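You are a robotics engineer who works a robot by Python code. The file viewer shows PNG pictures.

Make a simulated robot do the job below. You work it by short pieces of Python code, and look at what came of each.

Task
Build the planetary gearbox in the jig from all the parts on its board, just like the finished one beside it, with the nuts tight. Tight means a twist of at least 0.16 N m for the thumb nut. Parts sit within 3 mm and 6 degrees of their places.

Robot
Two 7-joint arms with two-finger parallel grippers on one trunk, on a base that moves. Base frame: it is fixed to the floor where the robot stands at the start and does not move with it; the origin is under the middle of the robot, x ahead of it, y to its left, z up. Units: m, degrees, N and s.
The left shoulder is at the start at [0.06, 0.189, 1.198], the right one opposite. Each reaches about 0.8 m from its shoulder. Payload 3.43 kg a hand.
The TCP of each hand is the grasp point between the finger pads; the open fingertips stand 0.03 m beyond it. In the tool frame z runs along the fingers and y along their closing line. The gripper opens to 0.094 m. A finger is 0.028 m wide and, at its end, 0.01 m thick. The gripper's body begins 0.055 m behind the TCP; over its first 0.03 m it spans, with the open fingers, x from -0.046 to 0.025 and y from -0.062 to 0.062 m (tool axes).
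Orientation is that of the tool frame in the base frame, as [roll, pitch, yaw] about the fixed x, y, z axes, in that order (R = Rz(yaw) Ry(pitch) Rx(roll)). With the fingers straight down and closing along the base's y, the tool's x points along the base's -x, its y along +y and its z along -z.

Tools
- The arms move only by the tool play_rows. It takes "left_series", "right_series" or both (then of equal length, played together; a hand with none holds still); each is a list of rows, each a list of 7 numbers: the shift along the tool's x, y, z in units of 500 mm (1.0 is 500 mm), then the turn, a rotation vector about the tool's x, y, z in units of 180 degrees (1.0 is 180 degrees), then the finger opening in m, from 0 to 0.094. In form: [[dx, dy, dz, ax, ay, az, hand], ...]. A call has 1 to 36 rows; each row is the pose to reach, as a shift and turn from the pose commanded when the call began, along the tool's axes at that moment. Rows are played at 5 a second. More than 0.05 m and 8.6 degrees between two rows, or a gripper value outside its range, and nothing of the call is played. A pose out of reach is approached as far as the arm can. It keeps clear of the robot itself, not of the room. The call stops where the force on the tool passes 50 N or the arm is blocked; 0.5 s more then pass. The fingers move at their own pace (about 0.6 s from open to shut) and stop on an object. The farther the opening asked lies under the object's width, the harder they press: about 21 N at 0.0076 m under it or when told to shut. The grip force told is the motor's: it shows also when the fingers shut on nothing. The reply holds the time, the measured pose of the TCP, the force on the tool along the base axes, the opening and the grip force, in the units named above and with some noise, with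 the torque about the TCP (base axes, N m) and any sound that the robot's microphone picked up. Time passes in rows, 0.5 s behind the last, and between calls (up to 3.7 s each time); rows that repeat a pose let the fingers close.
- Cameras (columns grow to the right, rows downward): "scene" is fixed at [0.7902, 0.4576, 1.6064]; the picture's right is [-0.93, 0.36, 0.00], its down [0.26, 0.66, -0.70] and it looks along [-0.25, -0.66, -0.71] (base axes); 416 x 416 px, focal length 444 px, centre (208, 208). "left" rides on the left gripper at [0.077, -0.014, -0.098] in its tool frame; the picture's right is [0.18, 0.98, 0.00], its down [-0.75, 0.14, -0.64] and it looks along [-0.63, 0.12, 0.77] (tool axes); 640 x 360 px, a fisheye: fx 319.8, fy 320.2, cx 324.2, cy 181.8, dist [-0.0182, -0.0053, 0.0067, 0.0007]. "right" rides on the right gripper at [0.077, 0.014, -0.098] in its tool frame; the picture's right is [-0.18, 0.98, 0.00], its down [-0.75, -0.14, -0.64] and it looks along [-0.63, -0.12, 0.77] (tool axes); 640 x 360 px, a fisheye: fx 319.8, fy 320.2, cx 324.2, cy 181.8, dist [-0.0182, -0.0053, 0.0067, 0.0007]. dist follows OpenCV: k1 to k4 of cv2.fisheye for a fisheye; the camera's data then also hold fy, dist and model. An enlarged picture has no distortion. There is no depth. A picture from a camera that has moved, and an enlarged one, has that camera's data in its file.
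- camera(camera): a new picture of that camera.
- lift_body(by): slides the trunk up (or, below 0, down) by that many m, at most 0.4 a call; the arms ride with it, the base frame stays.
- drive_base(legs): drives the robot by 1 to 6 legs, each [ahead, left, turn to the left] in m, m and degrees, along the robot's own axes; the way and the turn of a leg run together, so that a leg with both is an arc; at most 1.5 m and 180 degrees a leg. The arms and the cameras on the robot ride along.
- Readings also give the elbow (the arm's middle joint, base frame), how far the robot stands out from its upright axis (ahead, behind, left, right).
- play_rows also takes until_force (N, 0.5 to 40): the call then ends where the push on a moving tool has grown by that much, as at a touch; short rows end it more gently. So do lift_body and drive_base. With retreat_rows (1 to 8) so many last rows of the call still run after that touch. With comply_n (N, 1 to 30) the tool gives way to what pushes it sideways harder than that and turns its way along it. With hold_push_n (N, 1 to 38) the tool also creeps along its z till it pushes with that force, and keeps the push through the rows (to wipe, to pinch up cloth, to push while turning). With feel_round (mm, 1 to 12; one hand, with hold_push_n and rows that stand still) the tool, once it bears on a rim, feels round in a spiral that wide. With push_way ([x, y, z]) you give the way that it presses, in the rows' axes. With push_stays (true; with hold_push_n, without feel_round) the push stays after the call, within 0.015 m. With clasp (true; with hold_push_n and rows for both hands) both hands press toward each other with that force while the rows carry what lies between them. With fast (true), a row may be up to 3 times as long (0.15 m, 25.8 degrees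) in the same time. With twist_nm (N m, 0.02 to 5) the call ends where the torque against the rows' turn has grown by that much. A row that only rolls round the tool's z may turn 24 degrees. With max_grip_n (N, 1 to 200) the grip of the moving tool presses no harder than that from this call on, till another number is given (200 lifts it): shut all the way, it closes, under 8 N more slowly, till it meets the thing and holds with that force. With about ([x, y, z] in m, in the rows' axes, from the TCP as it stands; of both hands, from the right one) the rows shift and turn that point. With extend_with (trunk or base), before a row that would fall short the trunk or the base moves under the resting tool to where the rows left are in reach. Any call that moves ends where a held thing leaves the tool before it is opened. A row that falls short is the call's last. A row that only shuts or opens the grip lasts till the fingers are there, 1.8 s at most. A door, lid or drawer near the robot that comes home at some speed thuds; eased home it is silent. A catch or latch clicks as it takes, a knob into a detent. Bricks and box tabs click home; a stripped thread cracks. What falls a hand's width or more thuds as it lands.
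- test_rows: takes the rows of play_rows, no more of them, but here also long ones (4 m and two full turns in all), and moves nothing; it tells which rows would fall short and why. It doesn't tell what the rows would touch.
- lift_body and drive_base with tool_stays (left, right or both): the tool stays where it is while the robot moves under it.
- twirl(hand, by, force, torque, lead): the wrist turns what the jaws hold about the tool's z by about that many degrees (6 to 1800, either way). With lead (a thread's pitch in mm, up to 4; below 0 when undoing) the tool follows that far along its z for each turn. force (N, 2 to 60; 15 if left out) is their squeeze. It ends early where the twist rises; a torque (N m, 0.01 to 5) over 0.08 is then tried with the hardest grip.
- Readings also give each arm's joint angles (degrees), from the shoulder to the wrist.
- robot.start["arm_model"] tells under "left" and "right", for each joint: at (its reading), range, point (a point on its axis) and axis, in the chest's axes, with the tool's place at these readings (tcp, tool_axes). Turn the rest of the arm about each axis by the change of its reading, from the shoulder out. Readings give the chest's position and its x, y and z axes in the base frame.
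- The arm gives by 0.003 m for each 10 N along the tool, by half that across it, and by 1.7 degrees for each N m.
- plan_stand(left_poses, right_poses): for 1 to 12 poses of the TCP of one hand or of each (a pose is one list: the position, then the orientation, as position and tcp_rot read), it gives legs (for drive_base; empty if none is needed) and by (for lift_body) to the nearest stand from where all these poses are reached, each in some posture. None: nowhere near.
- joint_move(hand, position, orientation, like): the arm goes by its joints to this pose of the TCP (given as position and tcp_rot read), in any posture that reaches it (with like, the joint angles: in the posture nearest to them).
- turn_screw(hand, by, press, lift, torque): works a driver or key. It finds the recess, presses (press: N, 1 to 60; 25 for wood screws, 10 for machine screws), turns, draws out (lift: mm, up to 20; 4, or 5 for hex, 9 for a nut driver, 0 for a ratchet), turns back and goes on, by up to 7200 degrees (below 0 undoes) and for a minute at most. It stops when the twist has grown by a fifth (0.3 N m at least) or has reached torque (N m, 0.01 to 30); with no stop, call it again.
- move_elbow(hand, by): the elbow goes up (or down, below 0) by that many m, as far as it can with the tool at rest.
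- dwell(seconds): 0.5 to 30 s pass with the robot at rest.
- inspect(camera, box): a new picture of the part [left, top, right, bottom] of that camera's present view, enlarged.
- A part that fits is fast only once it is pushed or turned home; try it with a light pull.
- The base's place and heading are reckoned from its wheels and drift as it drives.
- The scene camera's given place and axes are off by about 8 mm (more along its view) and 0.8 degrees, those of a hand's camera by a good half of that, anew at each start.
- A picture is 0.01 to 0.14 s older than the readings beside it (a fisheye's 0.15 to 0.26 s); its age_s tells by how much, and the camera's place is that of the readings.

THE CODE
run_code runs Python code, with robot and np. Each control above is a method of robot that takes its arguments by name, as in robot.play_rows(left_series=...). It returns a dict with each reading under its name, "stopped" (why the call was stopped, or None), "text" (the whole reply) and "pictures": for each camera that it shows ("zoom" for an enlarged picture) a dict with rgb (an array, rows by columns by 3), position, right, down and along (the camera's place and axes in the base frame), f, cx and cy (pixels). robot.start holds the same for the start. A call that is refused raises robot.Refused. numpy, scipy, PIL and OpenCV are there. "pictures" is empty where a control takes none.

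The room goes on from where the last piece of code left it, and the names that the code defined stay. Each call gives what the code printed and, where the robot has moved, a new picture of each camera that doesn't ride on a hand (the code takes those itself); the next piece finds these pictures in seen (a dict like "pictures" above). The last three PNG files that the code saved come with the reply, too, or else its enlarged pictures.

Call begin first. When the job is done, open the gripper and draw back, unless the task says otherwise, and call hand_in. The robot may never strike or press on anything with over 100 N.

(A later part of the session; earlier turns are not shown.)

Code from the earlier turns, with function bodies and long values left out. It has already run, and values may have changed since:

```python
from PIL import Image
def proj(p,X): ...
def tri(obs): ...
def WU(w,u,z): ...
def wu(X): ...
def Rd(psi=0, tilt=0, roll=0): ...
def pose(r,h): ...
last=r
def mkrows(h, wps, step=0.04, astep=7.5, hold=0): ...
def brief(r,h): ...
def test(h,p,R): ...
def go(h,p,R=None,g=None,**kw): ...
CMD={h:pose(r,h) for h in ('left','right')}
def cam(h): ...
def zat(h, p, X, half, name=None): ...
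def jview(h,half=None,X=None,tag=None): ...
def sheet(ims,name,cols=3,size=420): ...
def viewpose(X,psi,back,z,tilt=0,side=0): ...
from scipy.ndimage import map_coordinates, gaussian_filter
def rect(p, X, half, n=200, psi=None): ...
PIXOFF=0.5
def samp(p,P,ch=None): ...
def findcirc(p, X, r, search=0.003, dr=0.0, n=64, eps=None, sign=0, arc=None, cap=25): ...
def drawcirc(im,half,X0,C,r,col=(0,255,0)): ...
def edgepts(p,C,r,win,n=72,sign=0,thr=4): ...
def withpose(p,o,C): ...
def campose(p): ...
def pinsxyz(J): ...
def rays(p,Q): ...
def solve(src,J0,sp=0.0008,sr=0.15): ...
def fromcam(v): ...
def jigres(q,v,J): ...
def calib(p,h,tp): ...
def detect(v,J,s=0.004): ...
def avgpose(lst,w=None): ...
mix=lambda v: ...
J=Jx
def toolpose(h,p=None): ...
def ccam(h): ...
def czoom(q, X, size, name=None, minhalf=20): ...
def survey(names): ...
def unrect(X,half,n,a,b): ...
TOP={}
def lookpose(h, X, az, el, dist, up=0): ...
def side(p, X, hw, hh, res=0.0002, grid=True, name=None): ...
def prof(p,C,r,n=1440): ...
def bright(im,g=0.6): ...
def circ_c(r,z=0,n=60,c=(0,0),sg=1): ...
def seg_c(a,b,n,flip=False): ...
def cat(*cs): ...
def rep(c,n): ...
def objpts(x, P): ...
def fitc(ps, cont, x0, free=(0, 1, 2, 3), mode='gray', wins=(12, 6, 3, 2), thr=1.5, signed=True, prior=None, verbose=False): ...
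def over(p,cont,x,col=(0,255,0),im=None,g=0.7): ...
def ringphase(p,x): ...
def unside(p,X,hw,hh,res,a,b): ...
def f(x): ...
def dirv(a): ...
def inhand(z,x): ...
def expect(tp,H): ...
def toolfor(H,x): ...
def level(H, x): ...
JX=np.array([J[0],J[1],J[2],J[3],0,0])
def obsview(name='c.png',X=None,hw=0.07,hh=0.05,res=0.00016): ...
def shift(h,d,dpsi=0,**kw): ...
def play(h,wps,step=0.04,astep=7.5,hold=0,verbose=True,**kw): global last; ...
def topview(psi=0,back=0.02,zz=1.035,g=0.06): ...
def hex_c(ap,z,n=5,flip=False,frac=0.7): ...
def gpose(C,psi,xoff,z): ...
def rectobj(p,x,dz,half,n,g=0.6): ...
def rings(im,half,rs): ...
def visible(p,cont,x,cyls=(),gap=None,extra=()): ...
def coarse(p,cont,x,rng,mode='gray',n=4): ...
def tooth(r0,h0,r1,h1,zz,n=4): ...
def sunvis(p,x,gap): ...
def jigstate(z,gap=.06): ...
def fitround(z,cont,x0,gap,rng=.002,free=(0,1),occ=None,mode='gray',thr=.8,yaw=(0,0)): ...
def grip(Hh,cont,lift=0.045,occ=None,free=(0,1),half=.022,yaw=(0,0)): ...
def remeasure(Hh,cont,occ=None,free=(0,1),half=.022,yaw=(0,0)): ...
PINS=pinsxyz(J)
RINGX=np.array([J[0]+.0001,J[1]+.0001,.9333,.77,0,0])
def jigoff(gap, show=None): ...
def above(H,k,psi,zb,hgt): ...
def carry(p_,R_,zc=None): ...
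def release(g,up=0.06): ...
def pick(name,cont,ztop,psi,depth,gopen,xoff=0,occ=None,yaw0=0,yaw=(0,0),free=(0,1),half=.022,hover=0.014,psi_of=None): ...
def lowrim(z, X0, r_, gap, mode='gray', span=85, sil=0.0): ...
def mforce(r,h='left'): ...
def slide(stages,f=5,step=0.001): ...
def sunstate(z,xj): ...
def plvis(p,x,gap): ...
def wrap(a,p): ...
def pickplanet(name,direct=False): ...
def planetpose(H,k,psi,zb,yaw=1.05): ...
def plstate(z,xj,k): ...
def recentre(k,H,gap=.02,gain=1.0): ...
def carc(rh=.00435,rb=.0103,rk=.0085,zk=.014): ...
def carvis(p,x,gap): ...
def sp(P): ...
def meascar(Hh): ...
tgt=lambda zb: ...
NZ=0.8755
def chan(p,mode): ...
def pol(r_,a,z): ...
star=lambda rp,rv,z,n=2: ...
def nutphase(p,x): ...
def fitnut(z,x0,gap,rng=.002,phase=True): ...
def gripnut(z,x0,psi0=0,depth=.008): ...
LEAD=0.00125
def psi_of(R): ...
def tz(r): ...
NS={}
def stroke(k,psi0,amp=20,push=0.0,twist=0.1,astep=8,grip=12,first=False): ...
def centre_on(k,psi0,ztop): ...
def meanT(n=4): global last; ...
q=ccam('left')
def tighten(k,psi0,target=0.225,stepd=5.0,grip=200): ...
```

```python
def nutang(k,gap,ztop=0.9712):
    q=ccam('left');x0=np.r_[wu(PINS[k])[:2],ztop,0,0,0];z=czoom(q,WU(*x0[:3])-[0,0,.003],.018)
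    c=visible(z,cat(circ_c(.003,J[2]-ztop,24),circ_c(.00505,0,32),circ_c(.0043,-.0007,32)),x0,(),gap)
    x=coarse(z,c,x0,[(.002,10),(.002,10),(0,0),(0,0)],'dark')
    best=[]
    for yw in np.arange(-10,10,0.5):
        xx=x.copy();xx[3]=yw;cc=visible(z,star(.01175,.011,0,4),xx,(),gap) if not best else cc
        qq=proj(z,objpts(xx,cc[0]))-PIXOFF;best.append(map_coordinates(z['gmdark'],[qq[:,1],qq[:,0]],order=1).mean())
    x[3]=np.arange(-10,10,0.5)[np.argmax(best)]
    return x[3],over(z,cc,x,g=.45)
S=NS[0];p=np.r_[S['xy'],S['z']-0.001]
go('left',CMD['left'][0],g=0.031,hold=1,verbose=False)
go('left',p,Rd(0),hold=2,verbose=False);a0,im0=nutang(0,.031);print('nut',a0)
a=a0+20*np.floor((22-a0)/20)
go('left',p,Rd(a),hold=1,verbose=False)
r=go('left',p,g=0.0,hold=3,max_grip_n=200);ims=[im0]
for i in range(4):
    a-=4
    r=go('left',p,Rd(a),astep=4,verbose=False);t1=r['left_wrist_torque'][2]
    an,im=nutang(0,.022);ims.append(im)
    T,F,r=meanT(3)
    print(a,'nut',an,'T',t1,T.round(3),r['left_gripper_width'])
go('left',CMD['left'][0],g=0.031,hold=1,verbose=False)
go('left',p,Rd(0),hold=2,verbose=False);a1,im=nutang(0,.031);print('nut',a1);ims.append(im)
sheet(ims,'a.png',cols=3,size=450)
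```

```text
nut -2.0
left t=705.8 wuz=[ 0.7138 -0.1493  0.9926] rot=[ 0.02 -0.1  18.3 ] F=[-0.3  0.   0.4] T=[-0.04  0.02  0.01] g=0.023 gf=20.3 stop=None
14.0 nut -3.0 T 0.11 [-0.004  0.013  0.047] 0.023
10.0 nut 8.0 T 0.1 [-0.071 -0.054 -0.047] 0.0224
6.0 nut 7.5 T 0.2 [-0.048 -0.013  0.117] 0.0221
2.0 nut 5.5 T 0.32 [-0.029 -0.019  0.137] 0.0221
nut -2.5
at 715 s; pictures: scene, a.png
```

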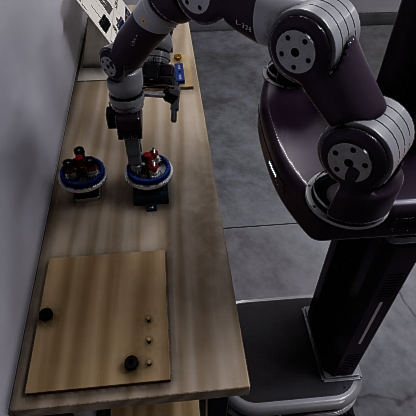

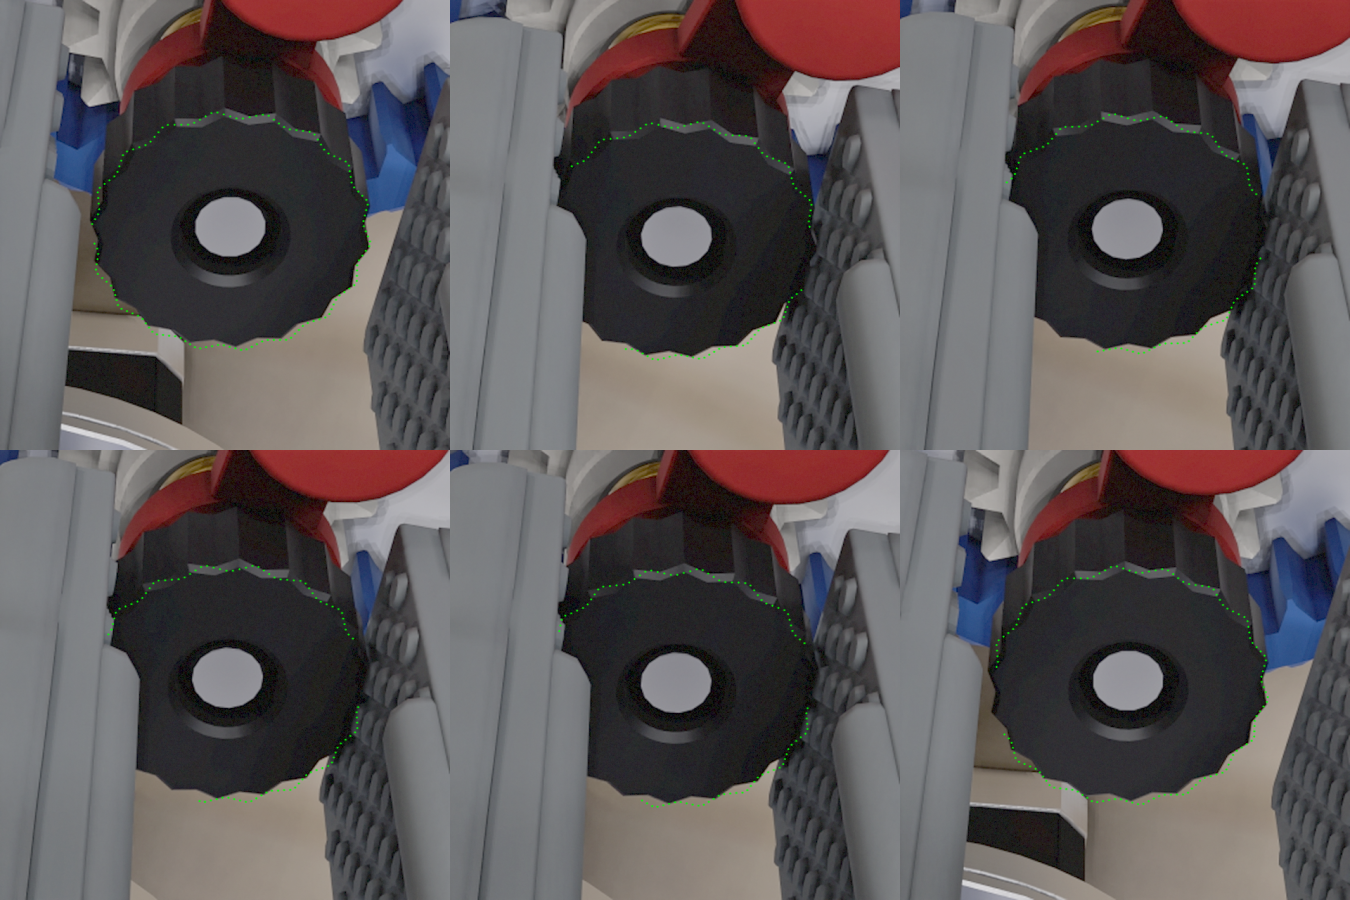

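```python
BASEKEYS=set(last.keys())|{"left joints allow a turn about the tool's z of","right joints allow a turn about the tool's z of"}
def extra(r):
    e={k:v for k,v in r.items() if k not in BASEKEYS}
    if e: print('EXTRA',e)
def nutpic(k,psi0,ztop=0.9712):
    S=NS[k];go('left',np.r_[S['xy'],S['z']-0.001],Rd(psi0),g=0.031,hold=3,verbose=False)
    q=ccam('left');x0=np.r_[wu(PINS[k])[:2],ztop,0,0,0];z=czoom(q,WU(*x0[:3])-[0,0,.003],.018)
    C,rr,s=findcirc(z,PINS[k],0.003,0.002);d=C-PINS[k];x0[:2]+=wu(d)[:2]
    e=wu(C-z['tp'][0])
    x,info,c=fitnut(z,x0,.031,.001)
    return nutphase(z,x),e,bright(rect(z,WU(*x[:3]),.015,400),.45)
def torquetest(k,psi0,ph,tw,astep=2,span=30):
    S=NS[k];p=np.r_[S['xy'],S['z']-0.001];a=ph+20*np.floor((psi0+22-ph)/20)
    go('left',p,Rd(a),g=0.031,hold=1,verbose=False)
    r=go('left',p,g=0.0,hold=3,max_grip_n=200,verbose=False);extra(r);t0=r['left_wrist_torque'][2]
    r=go('left',p,Rd(max(a-span,psi0-20)),astep=astep,twist_nm=tw,verbose=False);extra(r)
    print(f"twist {tw}: from {a:.1f} turned {a-psi_of(pose(r,'left')[1]):.1f} T0 {t0} T {r['left_wrist_torque'][2]} F {mforce(r).round(1)} g {r['left_gripper_width']}",r['stopped'])
    go('left',CMD['left'][0],g=0.031,hold=1,verbose=False)
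    return r
ph,e,im0=nutpic(0,0);print(ph,e);ims=[im0]
NS[0]['xy']=NS[0]['xy']+WU(e[0],e[1],0)[:2]
for tw in (0.2,0.26):
    r=torquetest(0,0,ph,tw)
    ph,e,im=nutpic(0,0);print(ph,e);ims.append(im)
    NS[0]['xy']=NS[0]['xy']+WU(e[0],e[1],0)[:2]
sheet(ims,'a.png',cols=3,size=400)
print(r['text'])
```

```text
-6.769614214789279 [-0.0001 -0.0005 -0.0231]
EXTRA {'stopped in row 6 (left hand)': 'the torque grew by the amount asked; the commanded pose is now the measured one'}
twist 0.2: from 13.2 turned 7.9 T0 0.05 T -0.09 F [-0.2  0.1  0. ] g 0.0222 stopped in row 6 (left hand): the torque grew by the amount asked; the commanded pose is now the measured one
-6.460900187898792 [-0.0011  0.001  -0.022 ]
EXTRA {'stopped in row 6 (left hand)': 'the torque grew by the amount asked; the commanded pose is now the measured one'}
twist 0.26: from 13.5 turned 9.1 T0 -0.04 T -0.05 F [-1.8  0.3 -0.4] g 0.0222 stopped in row 6 (left hand): the torque grew by the amount asked; the commanded pose is now the measured one
-6.746401601122861 [ 0.001  -0.0001 -0.0216]
time: 725.9
left_position: [0.6478, -0.3347, 0.9922]
left_tcp_rot: [179.7, 0.0, 168.9]
left_force: [-1.6, 0.8, -0.4]
left_wrist_torque: [0.0, -0.02, -0.05]
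left_gripper_width: 0.0222
left_finger_force: 21.0
left_joint angles: [-41.9, 41.0, 25.6, 70.9, -0.2, 42.5, 46.5]
left_elbow: [0.5359, -0.1584, 1.3754]
right_position: [0.5628, -0.4808, 0.981]
right_tcp_rot: [179.5, 46.0, -116.5]
right_force: [1.3, 0.9, 0.0]
right_wrist_torque: [0.0, 0.01, 0.02]
right_gripper_width: 0.0939
right_finger_force: 0.1
right_joint angles: [41.0, 43.2, 21.2, 99.8, 48.7, 55.4, -163.2]
right_elbow: [0.4377, -0.5238, 1.3747]
left joints allow a turn about the tool's z of: [210.0, -120.0]
trunk travel left (down, up): [-0.795, 0.195]
robot x, y, heading: [0.2826, -0.1049, -15.4]
stands out: [0.467, 0.26, 0.28, 0.487]
chest position: [0.2866, -0.1037, 1.2213]
chest axes: [[0.9634, -0.2682, -0.0015], [0.2682, 0.9634, 0.0016], [0.001, -0.002, 1.0]]
stopped in row 6 (left hand): the torque grew by the amount asked; the commanded pose is now the measured one
at 727 s; pictures: scene, a.png
```

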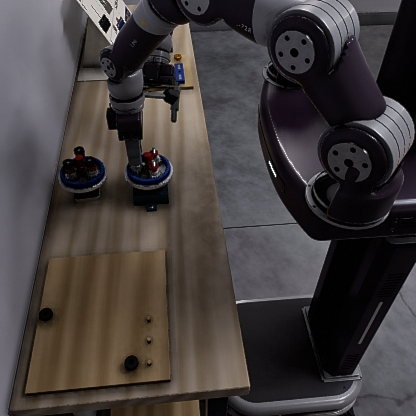

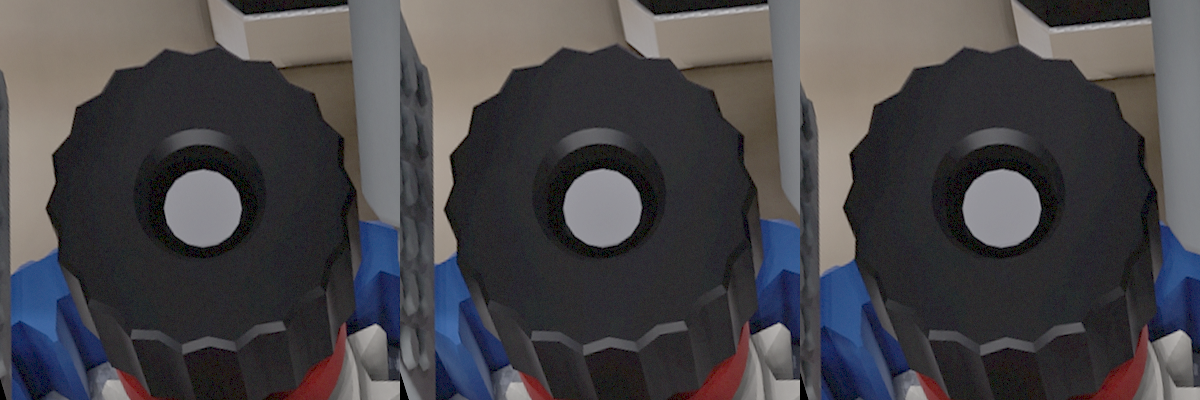

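```python
shift('left',[0,0,0.045],step=0.012)
go('left',WU(0.72,0.0,1.04),Rd(0),g=0.04,verbose=False)
go('left',WU(0.723,0.286,0.98),Rd(0),verbose=False)
r=go('left',*gpose(TOP['nutB'],0,0.0,0.92),hold=3)
q=ccam('left');z=czoom(q,np.r_[TOP['nutB'][:2],NZ-.005],0.02)
H,ims=gripnut(z,np.r_[wu(TOP['nutB'])[:2],NZ,0,0,0],depth=.0085)
NH=0.015
r=carry(*above(H,2,-60,J[2]+.005,NH),1.04)
z,d,xr,xj,im2=jigoff(.023);xe=expect(z['tp'],H);e=wu(PINS[2])+d-xe[:3];print('needed',e)
sheet(ims+[im2],'b.png',cols=2,size=500)
zr=obsview('a.png',PINS[2]+[0,0,.003],0.03,0.03,0.00008)
```

```text
left t=728.6 wuz=[ 0.7132 -0.1513  1.0347] rot=[0.1 0.2 0.5] F=[-0.6 -0.2 -0.6] T=[ 0.01 -0.02  0.02] g=0.0312 gf=0.0 stop=None
left t=734.0 wuz=[0.722  0.2851 0.919 ] rot=[-0.2  0.2  0.4] F=[ 0.1  0.2 -0.4] T=[-0.   -0.02  0.  ] g=0.0401 gf=0.0 stop=None
hover [ 0.7243  0.2894  0.8755 -2.7933  0.      0.    ] n=148/208 inl=89 med=0.82
left t=736.5 wuz=[0.7223 0.2896 0.8968] rot=[-0.21 -0.3  -2.4 ] F=[0.4 0.3 0.1] T=[-0.03 -0.03  0.  ] g=0.0364 gf=0.1 stop=None
down [ 0.7246  0.2892  0.8755 -2.7933  0.      0.    ] n=165/208 inl=86 med=0.99 [-0.0008 -0.0001  0.0217]
left t=738.6 wuz=[0.7235 0.289  0.8968] rot=[-0.21 -0.3  -2.4 ] F=[-0.1  0.1  0.1] T=[-0.    0.01  0.01] g=0.0229 gf=21.3 stop=None
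left t=740.0 wuz=[0.7239 0.2883 0.926 ] rot=[-0.21 -0.3  -2.4 ] F=[-0.4  0.2  0.3] T=[0.01 0.01 0.03] g=0.0229 gf=21.2 stop=None
held [ 0.7254  0.2887  0.905  -2.7695 -0.0272  0.038 ] n=145/156 inl=86 med=0.66 [-0.0004  0.0002  0.0217]
left t=747.2 wuz=[ 0.674  -0.128   1.0091] rot=[ -0.13   0.19 -59.7 ] F=[ 0.2 -0.1 -0.6] T=[ 0.01 -0.04 -0.03] g=0.0229 gf=21.3 stop=None
ring [ 0.6876 -0.1491  0.9329 -0.7555  0.      0.    ] n=151/175 inl=131 med=0.44
pins [ 0.6863 -0.1472  0.9688  0.581   0.      0.    ] n=9/24 inl=3 med=1.50
needed [ 0.      0.0018 -0.0196]
at 747 s; pictures: scene, b.png, a.png
```

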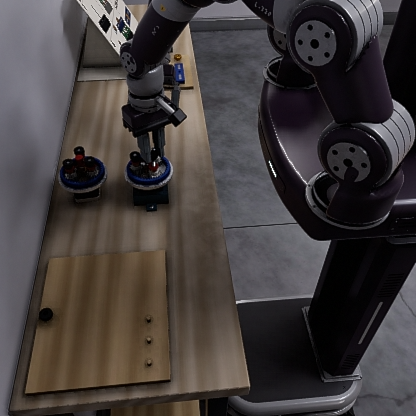

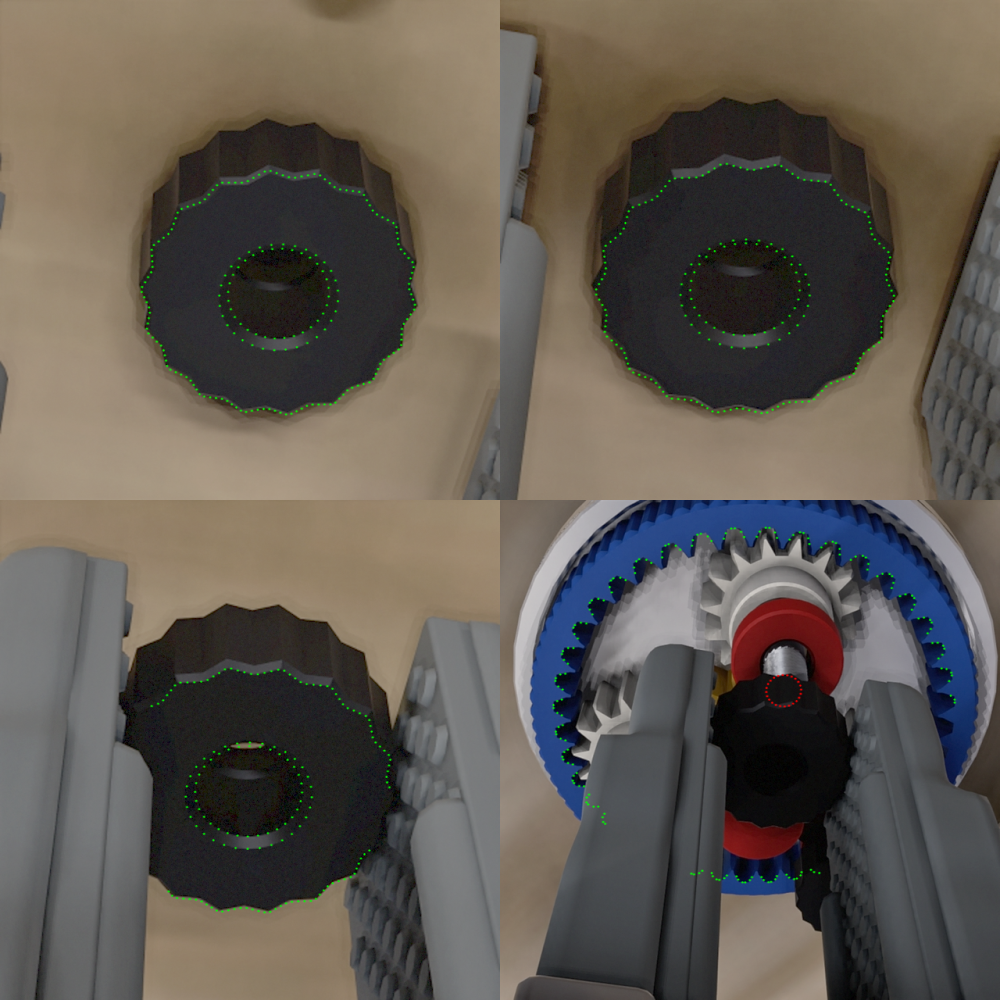

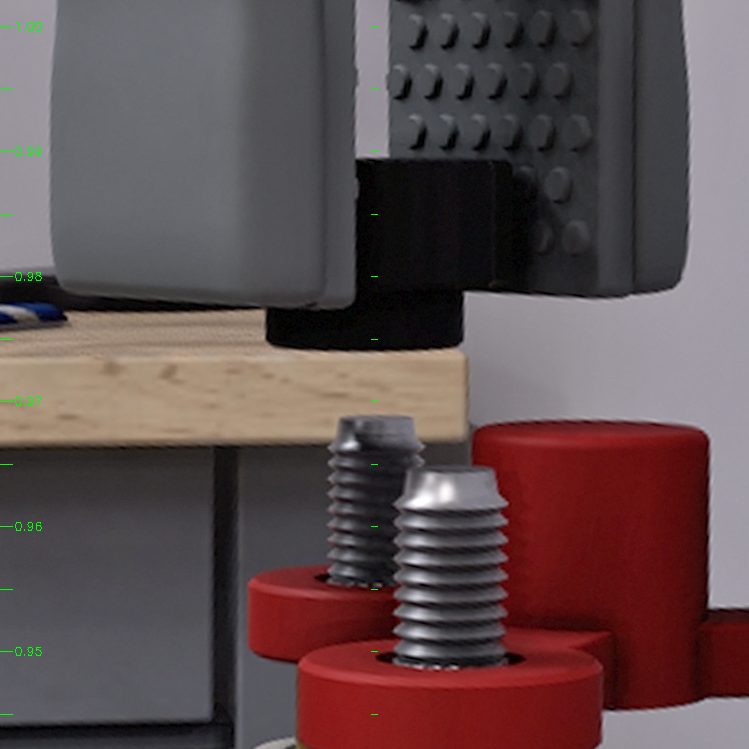

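```python
H=(np.array([H[0][0]+0.0015,H[0][1]-0.0003,0.0195]),H[1])
r=shift('left',[0,0,0.02],hold=3)
q=ccam('left');z=czoom(q,PINS[2]+[0,0,.012],.03)
x,info,c=fitnut(z,expect(z['tp'],H),.023,.002,False);H=inhand(z,x);print('held',x,info,H[0])
zz,d,xr,xj,im2=jigoff(.023)
C,rr,s=findcirc(z,PINS[2]+WU(*d),0.003,0.002);print('pin C',wu(C),s,'stored+d',wu(PINS[2])+d,'needed',wu(C)-x[:3])
im=over(z,c,x,g=.45);over(z,circ_c(.003,0,24),np.r_[wu(C),0,0,0],(255,0,0),im)
Image.fromarray(im).save('b.png')
zr=obsview('a.png',WU(J[0],J[1],.95),0.06,0.045,0.00012)
```

```text
left t=748.1 wuz=[ 0.6749 -0.1284  1.0309] rot=[ -0.13   0.19 -59.7 ] F=[-0.2  0.1  0. ] T=[ 0.03  0.02 -0.01] g=0.0229 gf=20.9 stop=None
held [  0.6725  -0.1267   1.0108 -60.1459   0.36     0.1403] n=134/165 inl=92 med=0.51 [ 0.0015 -0.0003  0.0195]
ring [ 0.6872 -0.1505  0.9323 -0.8899  0.      0.    ] n=158/186 inl=137 med=0.41
pins [ 0.6875 -0.1496  0.9682  0.581   0.      0.    ] n=24/24 inl=23 med=0.29
pin C [ 0.6739 -0.1266  0.9682] 4.990242 stored+d [ 0.6734 -0.1275  0.9682] needed [ 0.0015  0.0001 -0.0426]
at 748 s; pictures: scene, b.png, a.png
```

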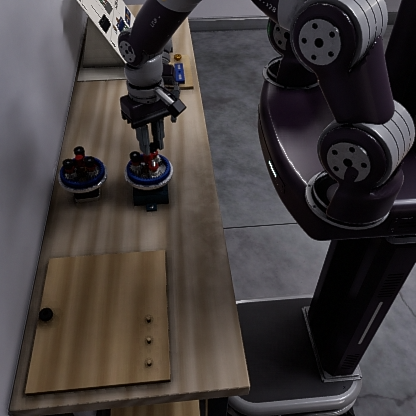

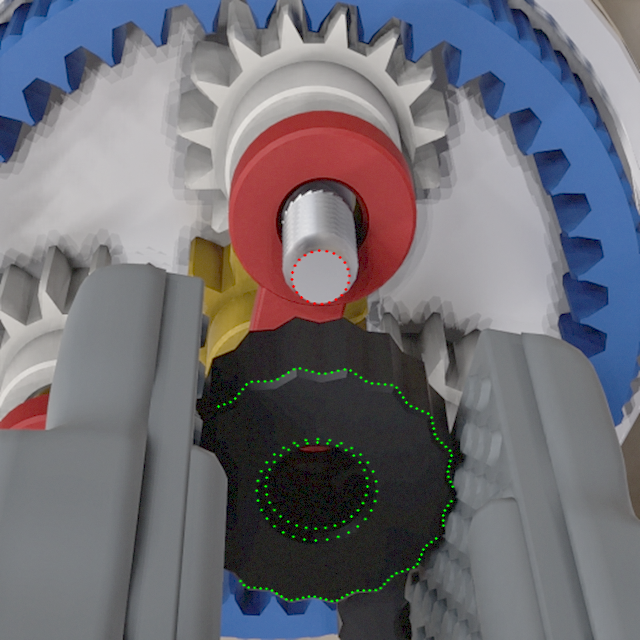

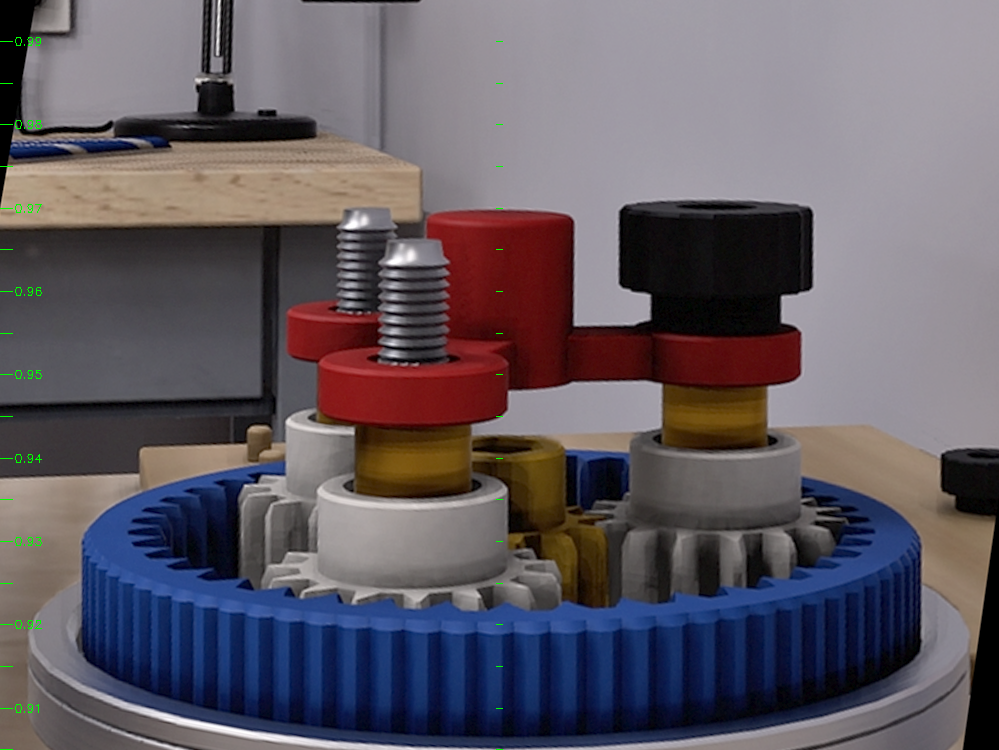

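```python
J[3]=-0.9;PINS=pinsxyz(J);JX[3]=J[3];RINGX[3]=-0.8
shift('left',[0.0012,0.0002,-0.022],step=.008,hold=3)
zz,d,xr,xj,im2=jigoff(.023);xe=expect(zz['tp'],H);print('needed',wu(PINS[2])+d-xe[:3])
zr=obsview('a.png',PINS[2]+[0,0,.003],0.03,0.025,0.00008)
```

```text
left t=749.4 wuz=[ 0.677  -0.127   1.0076] rot=[ -0.04   0.14 -59.7 ] F=[ 0.8  0.4 -0.3] T=[-0.03 -0.01  0.  ] g=0.0229 gf=20.8 stop=None
ring [ 0.6874 -0.15    0.9332 -0.9253  0.      0.    ] n=148/170 inl=111 med=0.29
pins [ 0.6882 -0.15    0.9691 -0.9     0.      0.    ] n=4/24 inl=3 med=0.36
needed [ 0.0002 -0.0006 -0.0199]
at 749 s; pictures: scene, a.png
```

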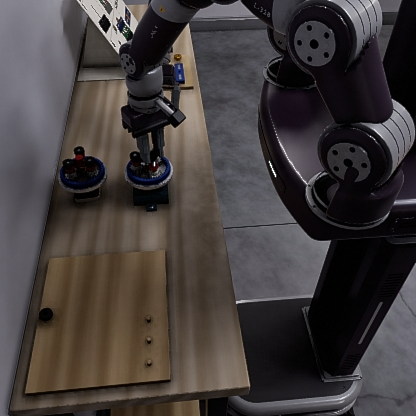

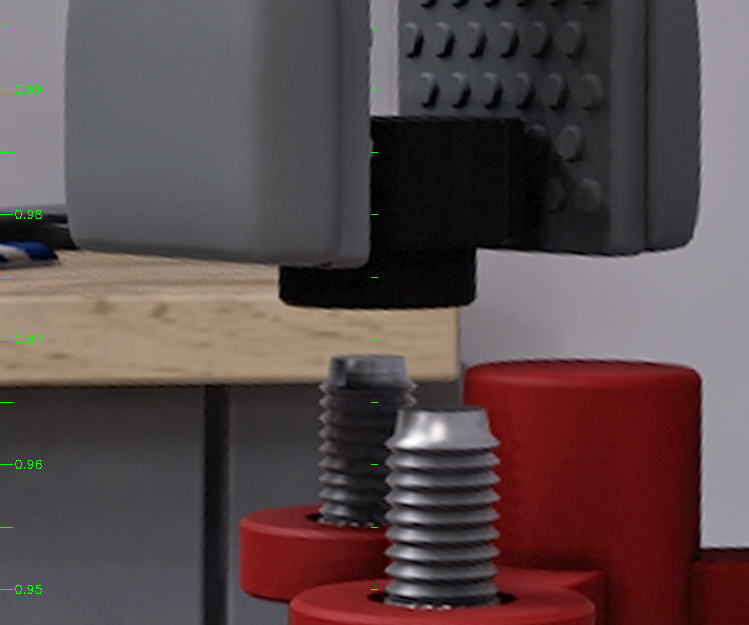

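```python
shift('left',[-0.0007,0.0006,0],hold=1)
r=shift('left',[0,0,-0.008],step=0.0006,until_force=3,hold=3)
if r['stopped'] is None:
    F=mforce(r);cor=F[:2]*0.0002 if np.hypot(*F[:2])>0.9 else np.zeros(2)
    r=shift('left',[cor[0],cor[1],-0.009],step=0.0006,until_force=3)
extra(r);print(wu(CMD['left'][0]))
zr=obsview('a.png',PINS[2]+[0,0,-.003],0.03,0.025,0.00008)
```

```text
left t=749.9 wuz=[ 0.6728 -0.1283  1.0093] rot=[ -0.04   0.14 -59.7 ] F=[-0.2 -0.6  0.2] T=[ 0.01 -0.05  0.02] g=0.0229 gf=20.8 stop=None
left t=753.5 wuz=[ 0.6746 -0.1279  1.    ] rot=[ -0.04   0.14 -59.7 ] F=[-0.4  0.   0. ] T=[-0.04 -0.01  0.02] g=0.0229 gf=20.7 stop=None
left t=755.7 wuz=[ 0.6746 -0.1268  0.996 ] rot=[ -0.13   0.19 -59.7 ] F=[ 0.3 -0.6 -0.1] T=[-0.    0.04 -0.02] g=0.0229 gf=21.3 stop=stopped in row 8 (left hand): the force on the tool changed by as much as was asked; the commande
EXTRA {'stopped in row 8 (left hand)': "the force on the tool changed by as much as was asked; the commanded pose now lies on the row's line, as far along as the tool got"}
[ 0.6739 -0.1261  0.996 ]
at 756 s; pictures: scene, a.png
```

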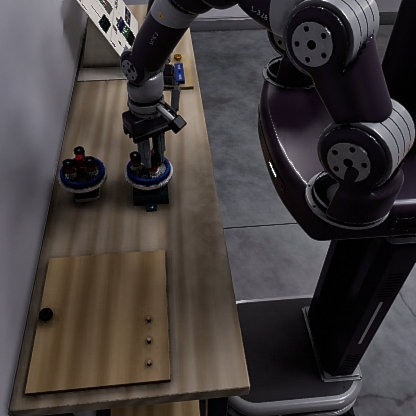

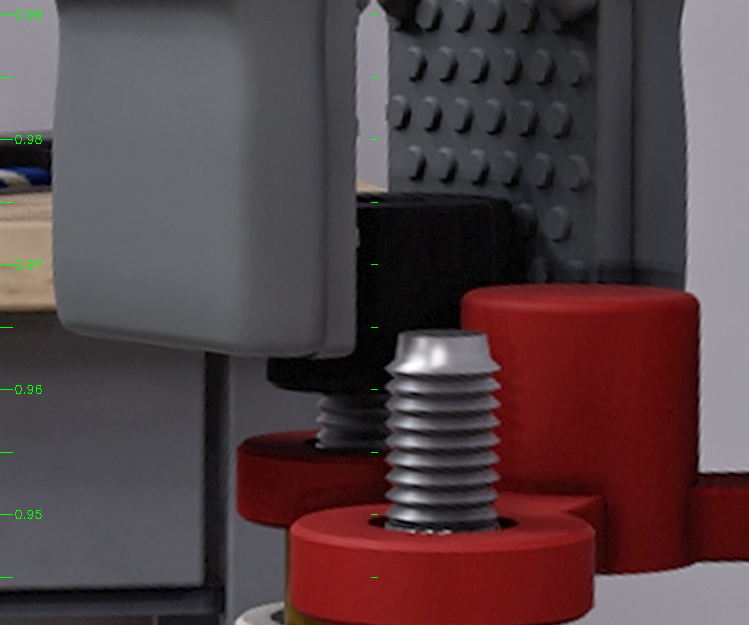

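```python
def stroke(k,psi0,amp=20,push=0.0,twist=0.12,astep=8,grip=14,first=False):
    S=NS[k];C=S['xy']
    if not first:
        go('left',np.r_[C,S['z']],Rd(psi0+amp),g=0.031,astep=22,hold=1,verbose=False)
        r=go('left',CMD['left'][0],g=0.0,hold=2,verbose=False,max_grip_n=grip);extra(r)
    else: r=last
    F0=mforce(r);a0=psi_of(CMD['left'][1]);da=a0-(psi0-amp)
    if push: go('left',np.r_[C,S['z']-push],verbose=False)
    r=go('left',np.r_[C,S['z']-push-LEAD*da/360],Rd(psi0-amp),astep=astep,hold=2,verbose=False,twist_nm=twist);extra(r)
    turned=a0-psi_of(pose(r,'left')[1]);S['turn']+=turned;F=mforce(r)
    print(f"{turned:4.0f} tot {S['turn']:5.0f} z {S['z']:.4f} F0 {F0.round(1)} F {F.round(1)} Tz {r['left_wrist_torque'][2]} g {r['left_gripper_width']}")
    S['z']-=LEAD*turned/360
    go('left',CMD['left'][0],g=0.031,hold=1,verbose=False)
    return r
def renut(k,psi0,setz=True):
    S=NS[k];zt=0.9712+max(0,0.005-LEAD*S['turn']/360)
    go('left',np.r_[S['xy'],S['z']],Rd(psi0),g=0.031,hold=3,verbose=False)
    zz,d,xr,xj,im2=jigoff(.031)
    q=ccam('left');x0=np.r_[wu(PINS[k])[:2],zt,0,0,0];x0[:3]+=d;z=czoom(q,WU(*x0[:3])-[0,0,.004],.022)
    x,info,c=fitnut(z,x0,.031,.002);h=inhand(z,x)[0];print('nut',x,info,'in hand',h,'pin',x0[:3])
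    e=(WU(*x[:3])+WU(*x0[:3]))/2-z['tp'][0]
    if np.hypot(*e[:2])<0.003: S['xy']=S['xy']+e[:2]
    if setz: S['z']-=np.clip(h[2]-0.0212,-.003,.003)
    return over(z,c,x,g=.45)
NS[2]=dict(xy=CMD['left'][0][:2].copy(),z=CMD['left'][0][2],turn=0)
r=stroke(2,-60,push=0.0008,first=True)
for i in range(2): r=stroke(2,-60,push=0.0006)
im=renut(2,-60)
for i in range(7):
    r=stroke(2,-60,push=0.0005)
    if r['stopped']: break
Image.fromarray(im).save('b.png')
zr=obsview('a.png',PINS[2]+[0,0,-.003],0.03,0.025,0.00008)
```

```text
20 tot    20 z 0.9960 F0 [ 0.3 -0.6 -0.1] F [ 0.8 -0.6  2.5] Tz 0.0 g 0.0228
  40 tot    59 z 0.9959 F0 [-0.   0.5  0.1] F [-0.8 -0.1  3. ] Tz 0.07 g 0.0231
  39 tot    99 z 0.9958 F0 [-0.2 -0.1  0.1] F [-0.7 -0.5  1.2] Tz 0.01 g 0.0233
ring [ 0.6871 -0.15    0.9325  0.4983  0.      0.    ] n=128/140 inl=110 med=0.39
pins [ 0.6864 -0.1496  0.9684 -0.9     0.      0.    ] n=10/33 inl=8 med=0.19
nut [ 0.6733 -0.126   0.9751  2.1965  0.      0.    ] n=156/208 inl=91 med=0.88 in hand [0.0003 0.0001 0.0201] pin [ 0.6739 -0.1267  0.9751]
  40 tot   139 z 0.9968 F0 [1.1 0.1 0.1] F [-2.1 -1.7  2.8] Tz 0.03 g 0.0231
  40 tot   178 z 0.9967 F0 [-0.1  0.1  0.2] F [-3.1  0.3  2.6] Tz 0.0 g 0.0231
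  40 tot   218 z 0.9965 F0 [0.2 0.9 0.2] F [-1.9  0.1  1.3] Tz 0.0 g 0.0231
  40 tot   258 z 0.9964 F0 [ 0.1  0.7 -0.1] F [-2.7  0.1  2.7] Tz 0.03 g 0.0227
  40 tot   298 z 0.9962 F0 [-0.1  0.2  0.4] F [-3.2 -0.4  2.8] Tz 0.0 g 0.0227
  40 tot   337 z 0.9961 F0 [-0.2  1.1 -0.1] F [-2.7  0.2  2.8] Tz 0.04 g 0.0223
  40 tot   377 z 0.9960 F0 [1.3 0.1 0. ] F [-0.5 -2.6  2.4] Tz 0.0 g 0.0229
at 804 s; pictures: scene, b.png, a.png
```

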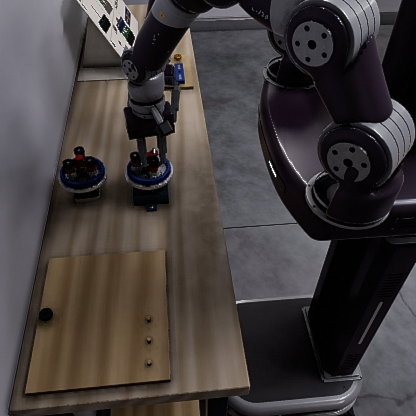

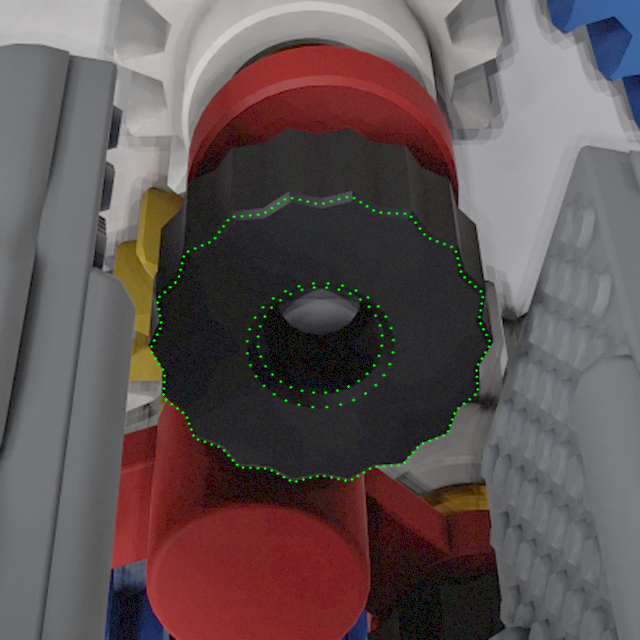

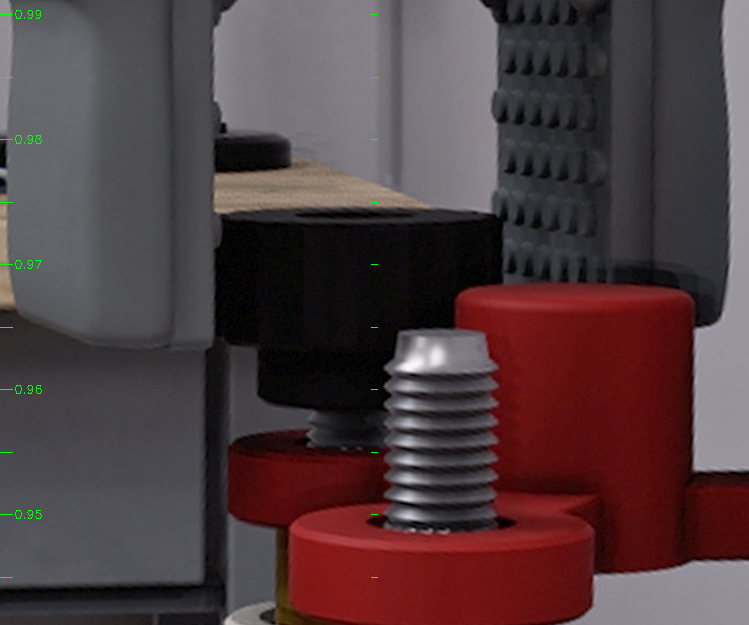

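```python
J[3]=0.4;PINS=pinsxyz(J);JX[3]=J[3];RINGX[3]=0.3
NS[2]['xy']=NS[2]['xy']+WU(-.0003,0,0)[:2]
for i in range(34):
    r=stroke(2,-60,astep=8 if i<20 else 5)
    if r['stopped']: break
zr=obsview('a.png',PINS[2]+[0,0,-.003],0.03,0.025,0.00008)
```

```text
40 tot   417 z 0.9958 F0 [ 0.5  0.1 -0.1] F [-1.  -0.9 -0.1] Tz -0.02 g 0.023
  39 tot   456 z 0.9957 F0 [-0.1  0.7  0.1] F [-1.  -0.1  0. ] Tz 0.0 g 0.0233
  40 tot   496 z 0.9956 F0 [-0.4 -0.1  0.1] F [-1.1 -0.6  0.6] Tz 0.0 g 0.0233
  40 tot   536 z 0.9954 F0 [-0.2  1.2  0.1] F [-1.3  2.3  0. ] Tz 0.03 g 0.0232
  40 tot   576 z 0.9953 F0 [ 0.1  0.7 -0.1] F [-1.6 -0.3 -0.1] Tz 0.02 g 0.0229
  40 tot   616 z 0.9951 F0 [1.  0.8 1.6] F [-1.  -0.   2.3] Tz -0.01 g 0.023
  40 tot   655 z 0.9950 F0 [-0.  -0.2 -0.1] F [-0.5 -1.1 -0.2] Tz -0.03 g 0.0224
  40 tot   695 z 0.9949 F0 [ 1.1 -0.1 -0. ] F [-1.6 -1.   0.4] Tz 0.0 g 0.0225
  40 tot   735 z 0.9947 F0 [-0.2  0.   0.2] F [-0.9 -0.8  0.1] Tz -0.02 g 0.0228
  40 tot   775 z 0.9946 F0 [ 0.3 -0.3 -0.2] F [-1.4 -0.1  0.4] Tz 0.0 g 0.0228
  40 tot   815 z 0.9944 F0 [-0.2  0.9  0.1] F [-1.2 -0.3 -0.1] Tz 0.0 g 0.0227
  40 tot   855 z 0.9943 F0 [-0.   1.2  0.1] F [-0.   3.1 -0.2] Tz 0.01 g 0.0232
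  40 tot   894 z 0.9942 F0 [ 0.8 -0.1  0. ] F [-1.1 -1.   0. ] Tz -0.02 g 0.0233
  40 tot   934 z 0.9940 F0 [ 0.7 -0.1  0.2] F [-0.9 -1.4 -0.2] Tz 0.0 g 0.0233
  40 tot   974 z 0.9939 F0 [ 0.1  0.1 -0.1] F [-1.1 -0.8  0.1] Tz -0.01 g 0.0227
  40 tot  1014 z 0.9938 F0 [-0.1 -0.2 -0.1] F [-2.2 -1.1 -0.1] Tz -0.01 g 0.0224
  40 tot  1054 z 0.9936 F0 [1.7 0.3 0.2] F [-1.4 -2.8  2.6] Tz 0.01 g 0.0223
  40 tot  1093 z 0.9935 F0 [-0.2 -0.4  0. ] F [-0.7 -0.3  2.4] Tz 0.02 g 0.0223
  40 tot  1133 z 0.9933 F0 [0.5 0.8 0.1] F [-1.6 -0.7  0.2] Tz 0.01 g 0.0231
  40 tot  1173 z 0.9932 F0 [0.2 1.3 0.1] F [-1.5 -0.5  0.2] Tz 0.0 g 0.0233
  39 tot  1212 z 0.9931 F0 [0.6 0.8 1.4] F [-1.2 -0.3  0.3] Tz 0.0 g 0.0231
  40 tot  1252 z 0.9929 F0 [-0.4  0.2  0. ] F [-1.6 -0.6 -0. ] Tz -0.03 g 0.0231
  40 tot  1291 z 0.9928 F0 [0.1 0.  0.4] F [-1.  -0.5 -0.2] Tz 0.05 g 0.023
  40 tot  1331 z 0.9927 F0 [-0.4 -0.4  0.2] F [-2.   1.7 -0.1] Tz 0.01 g 0.0229
  40 tot  1371 z 0.9925 F0 [1.2 0.2 1.5] F [-1.4 -2.8 -0. ] Tz 0.08 g 0.0225
  39 tot  1410 z 0.9924 F0 [ 0.2 -0.1 -0.1] F [-1.2 -2.   0. ] Tz 0.08 g 0.0223
EXTRA {'stopped in row 5 (left hand)': 'the torque grew by the amount asked; the commanded pose is now the measured one'}
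  18 tot  1428 z 0.9922 F0 [ 1.1  0.1 -0. ] F [-0.6 -0.1  0. ] Tz -0.07 g 0.0225
at 930 s; pictures: scene, a.png
```

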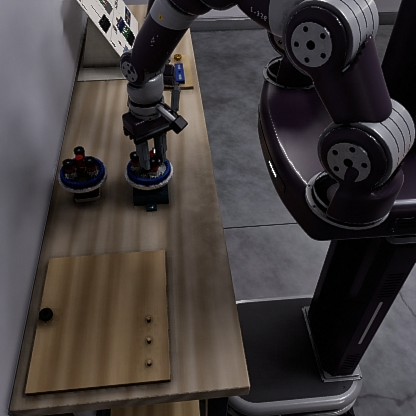

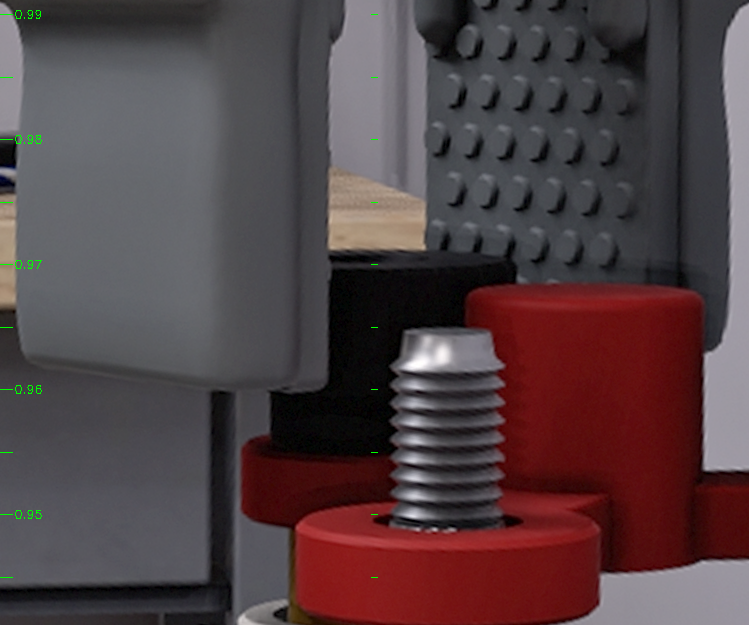

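```python
def finish(k,psi0,tw=0.26,n=8):
    NS[k]['z']+=0.001
    ph,e,im=nutpic(k,psi0);print('phase',round(ph,1),e);ims=[im]
    NS[k]['xy']=NS[k]['xy']+WU(e[0],e[1],0)[:2]
    NS[k]['z']+=e[2]+0.0228
    for i in range(n):
        r=torquetest(k,psi0,ph,tw,span=40)
        p2,e,im=nutpic(k,psi0);dp=wrap(p2-ph,20);ph=p2;print('phase',round(ph,1),'moved',round(dp,1),e);ims.append(im)
        NS[k]['xy']=NS[k]['xy']+WU(e[0],e[1],0)[:2]*0.7
        if r['stopped'] and 'row 1 ' not in r['stopped'] and abs(dp)<1.0: break
    sheet(ims,'a.png',cols=3,size=400)
finish(2,-60)
```

```text
phase 10.0 [ 0.0001 -0.0011 -0.0232]
twist 0.26: from -50.0 turned 29.5 T0 0.04 T 0.18 F [0.8 0.1 0.2] g 0.0224 None
phase 7.1 moved -2.9 [ 0.0002  0.0001 -0.0229]
twist 0.26: from -52.9 turned 26.3 T0 0.05 T 0.22 F [3.7 3.4 3.3] g 0.0227 None
phase 1.5 moved -5.5 [ 0.0003  0.0003 -0.0227]
EXTRA {'stopped in row 14 (left hand)': 'the torque grew by the amount asked; the commanded pose is now the measured one'}
twist 0.26: from -38.5 turned 22.9 T0 0.06 T -0.01 F [-0.4  0.8 -0.3] g 0.0225 stopped in row 14 (left hand): the torque grew by the amount asked; the commanded pose is now the measured one
phase -0.5 moved -2.1 [-0.0003  0.0005 -0.0228]
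EXTRA {'stopped in row 11 (left hand)': 'the torque grew by the amount asked; the commanded pose is now the measured one'}
twist 0.26: from -40.5 turned 19.2 T0 0.02 T 0.01 F [0.8 2.2 0. ] g 0.0222 stopped in row 11 (left hand): the torque grew by the amount asked; the commanded pose is now the measured one
phase -2.2 moved -1.7 [-0.0014  0.0007 -0.0224]
EXTRA {'stopped in row 10 (left hand)': 'the torque grew by the amount asked; the commanded pose is now the measured one'}
twist 0.26: from -42.2 turned 18.0 T0 -0.02 T -0.07 F [ 0.8  0.7 -0.4] g 0.0221 stopped in row 10 (left hand): the torque grew by the amount asked; the commanded pose is now the measured one
phase -3.6 moved -1.4 [ 0.0017 -0.0016 -0.0219]
EXTRA {'stopped in row 11 (left hand)': 'the torque grew by the amount asked; the commanded pose is now the measured one'}
twist 0.26: from -43.6 turned 18.4 T0 0.04 T -0.06 F [-0.6  0.4  0.1] g 0.0223 stopped in row 11 (left hand): the torque grew by the amount asked; the commanded pose is now the measured one
phase -3.0 moved 0.6 [-0.0002  0.0023 -0.0222]
at 977 s; pictures: scene, a.png
```

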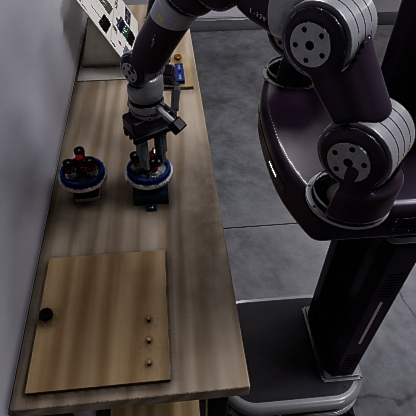

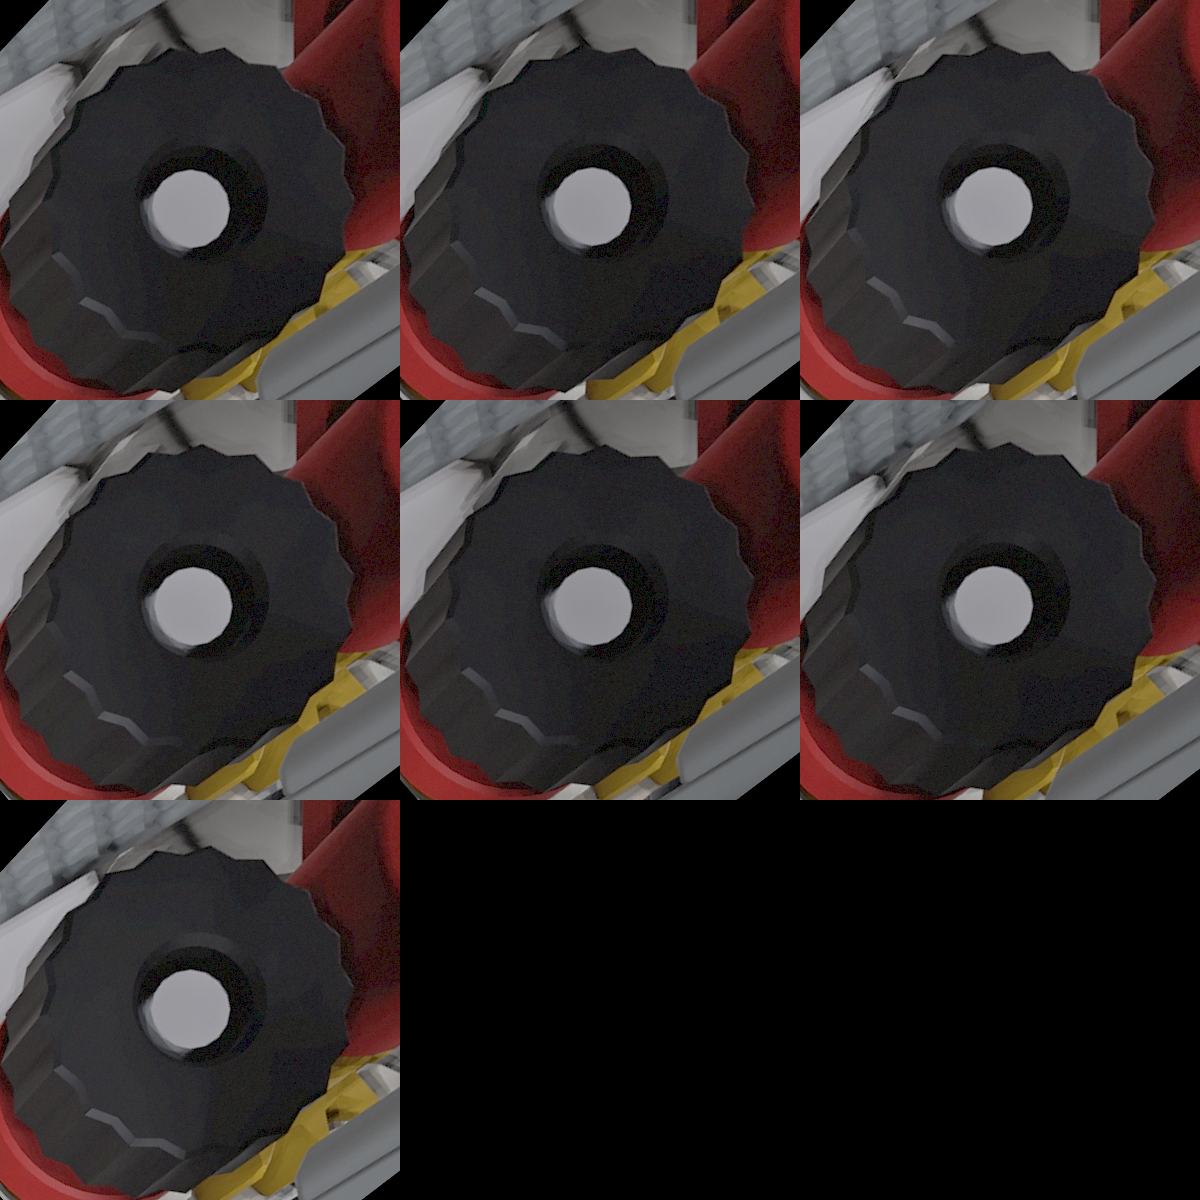

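```python
def shorttest(k,psi0,ph,span=10,astep=3.4,tw=None):
    S=NS[k];p=np.r_[S['xy'],S['z']-0.001];a=ph+20*np.floor((psi0+18-ph)/20)
    go('left',p,Rd(a),g=0.031,hold=1,verbose=False)
    r=go('left',p,g=0.0,hold=3,max_grip_n=200,verbose=False);extra(r);t0=r['left_wrist_torque'][2];g0=r['left_gripper_width']
    r=go('left',p,Rd(a-span),astep=astep,verbose=False,**({'twist_nm':tw} if tw else {}));extra(r)
    print(f"from {a:.1f} turned {a-psi_of(pose(r,'left')[1]):.1f} T0 {t0} T {r['left_wrist_torque'][2]} F {mforce(r).round(1)} g {g0}->{r['left_gripper_width']}")
    go('left',CMD['left'][0],g=0.031,hold=1,verbose=False)
    return r
def shortseries(k,psi0,n=4,**kw):
    ph,e,im=nutpic(k,psi0);print('phase',round(ph,1),e)
    NS[k]['xy']=NS[k]['xy']+WU(e[0],e[1],0)[:2];out=[]
    for i in range(n):
        r=shorttest(k,psi0,ph,**kw)
        p2,e,im=nutpic(k,psi0);dp=wrap(p2-ph+6,20)-6;ph=p2;print('   phase',round(ph,1),'moved',round(dp,1),e)
        NS[k]['xy']=NS[k]['xy']+WU(e[0],e[1],0)[:2]*0.7;out.append((r['left_wrist_torque'][2],dp))
        if r['left_wrist_torque'][2]>0.24 and abs(dp)<1.5: break
    return out
shortseries(2,-60);
```

```text
phase -3.2 [-0.0005  0.001  -0.022 ]
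from -43.2 turned 9.8 T0 0.06 T 0.07 F [-1.3 -0.9 -0.8] g 0.023->0.0227
   phase -4.2 moved -0.9 [-0.0002 -0.0004 -0.0222]
from -44.2 turned 9.3 T0 -0.02 T 0.07 F [0.5 0.4 0.3] g 0.0232->0.0231
   phase -4.5 moved -0.4 [ 0.0003 -0.0004 -0.022 ]
from -44.5 turned 9.4 T0 0.02 T 0.12 F [-0.  -0.6  0.8] g 0.0229->0.0228
   phase -4.4 moved 0.1 [-0.0002 -0.0002 -0.0219]
from -44.4 turned 9.4 T0 0.0 T 0.03 F [-1.   0.7 -0.4] g 0.0232->0.0227
   phase -4.9 moved -0.5 [ 0.0006 -0.0006 -0.022 ]
at 998 s; pictures: scene, 1321_zoom.png, 1328_zoom.png, 1335_zoom.png
```

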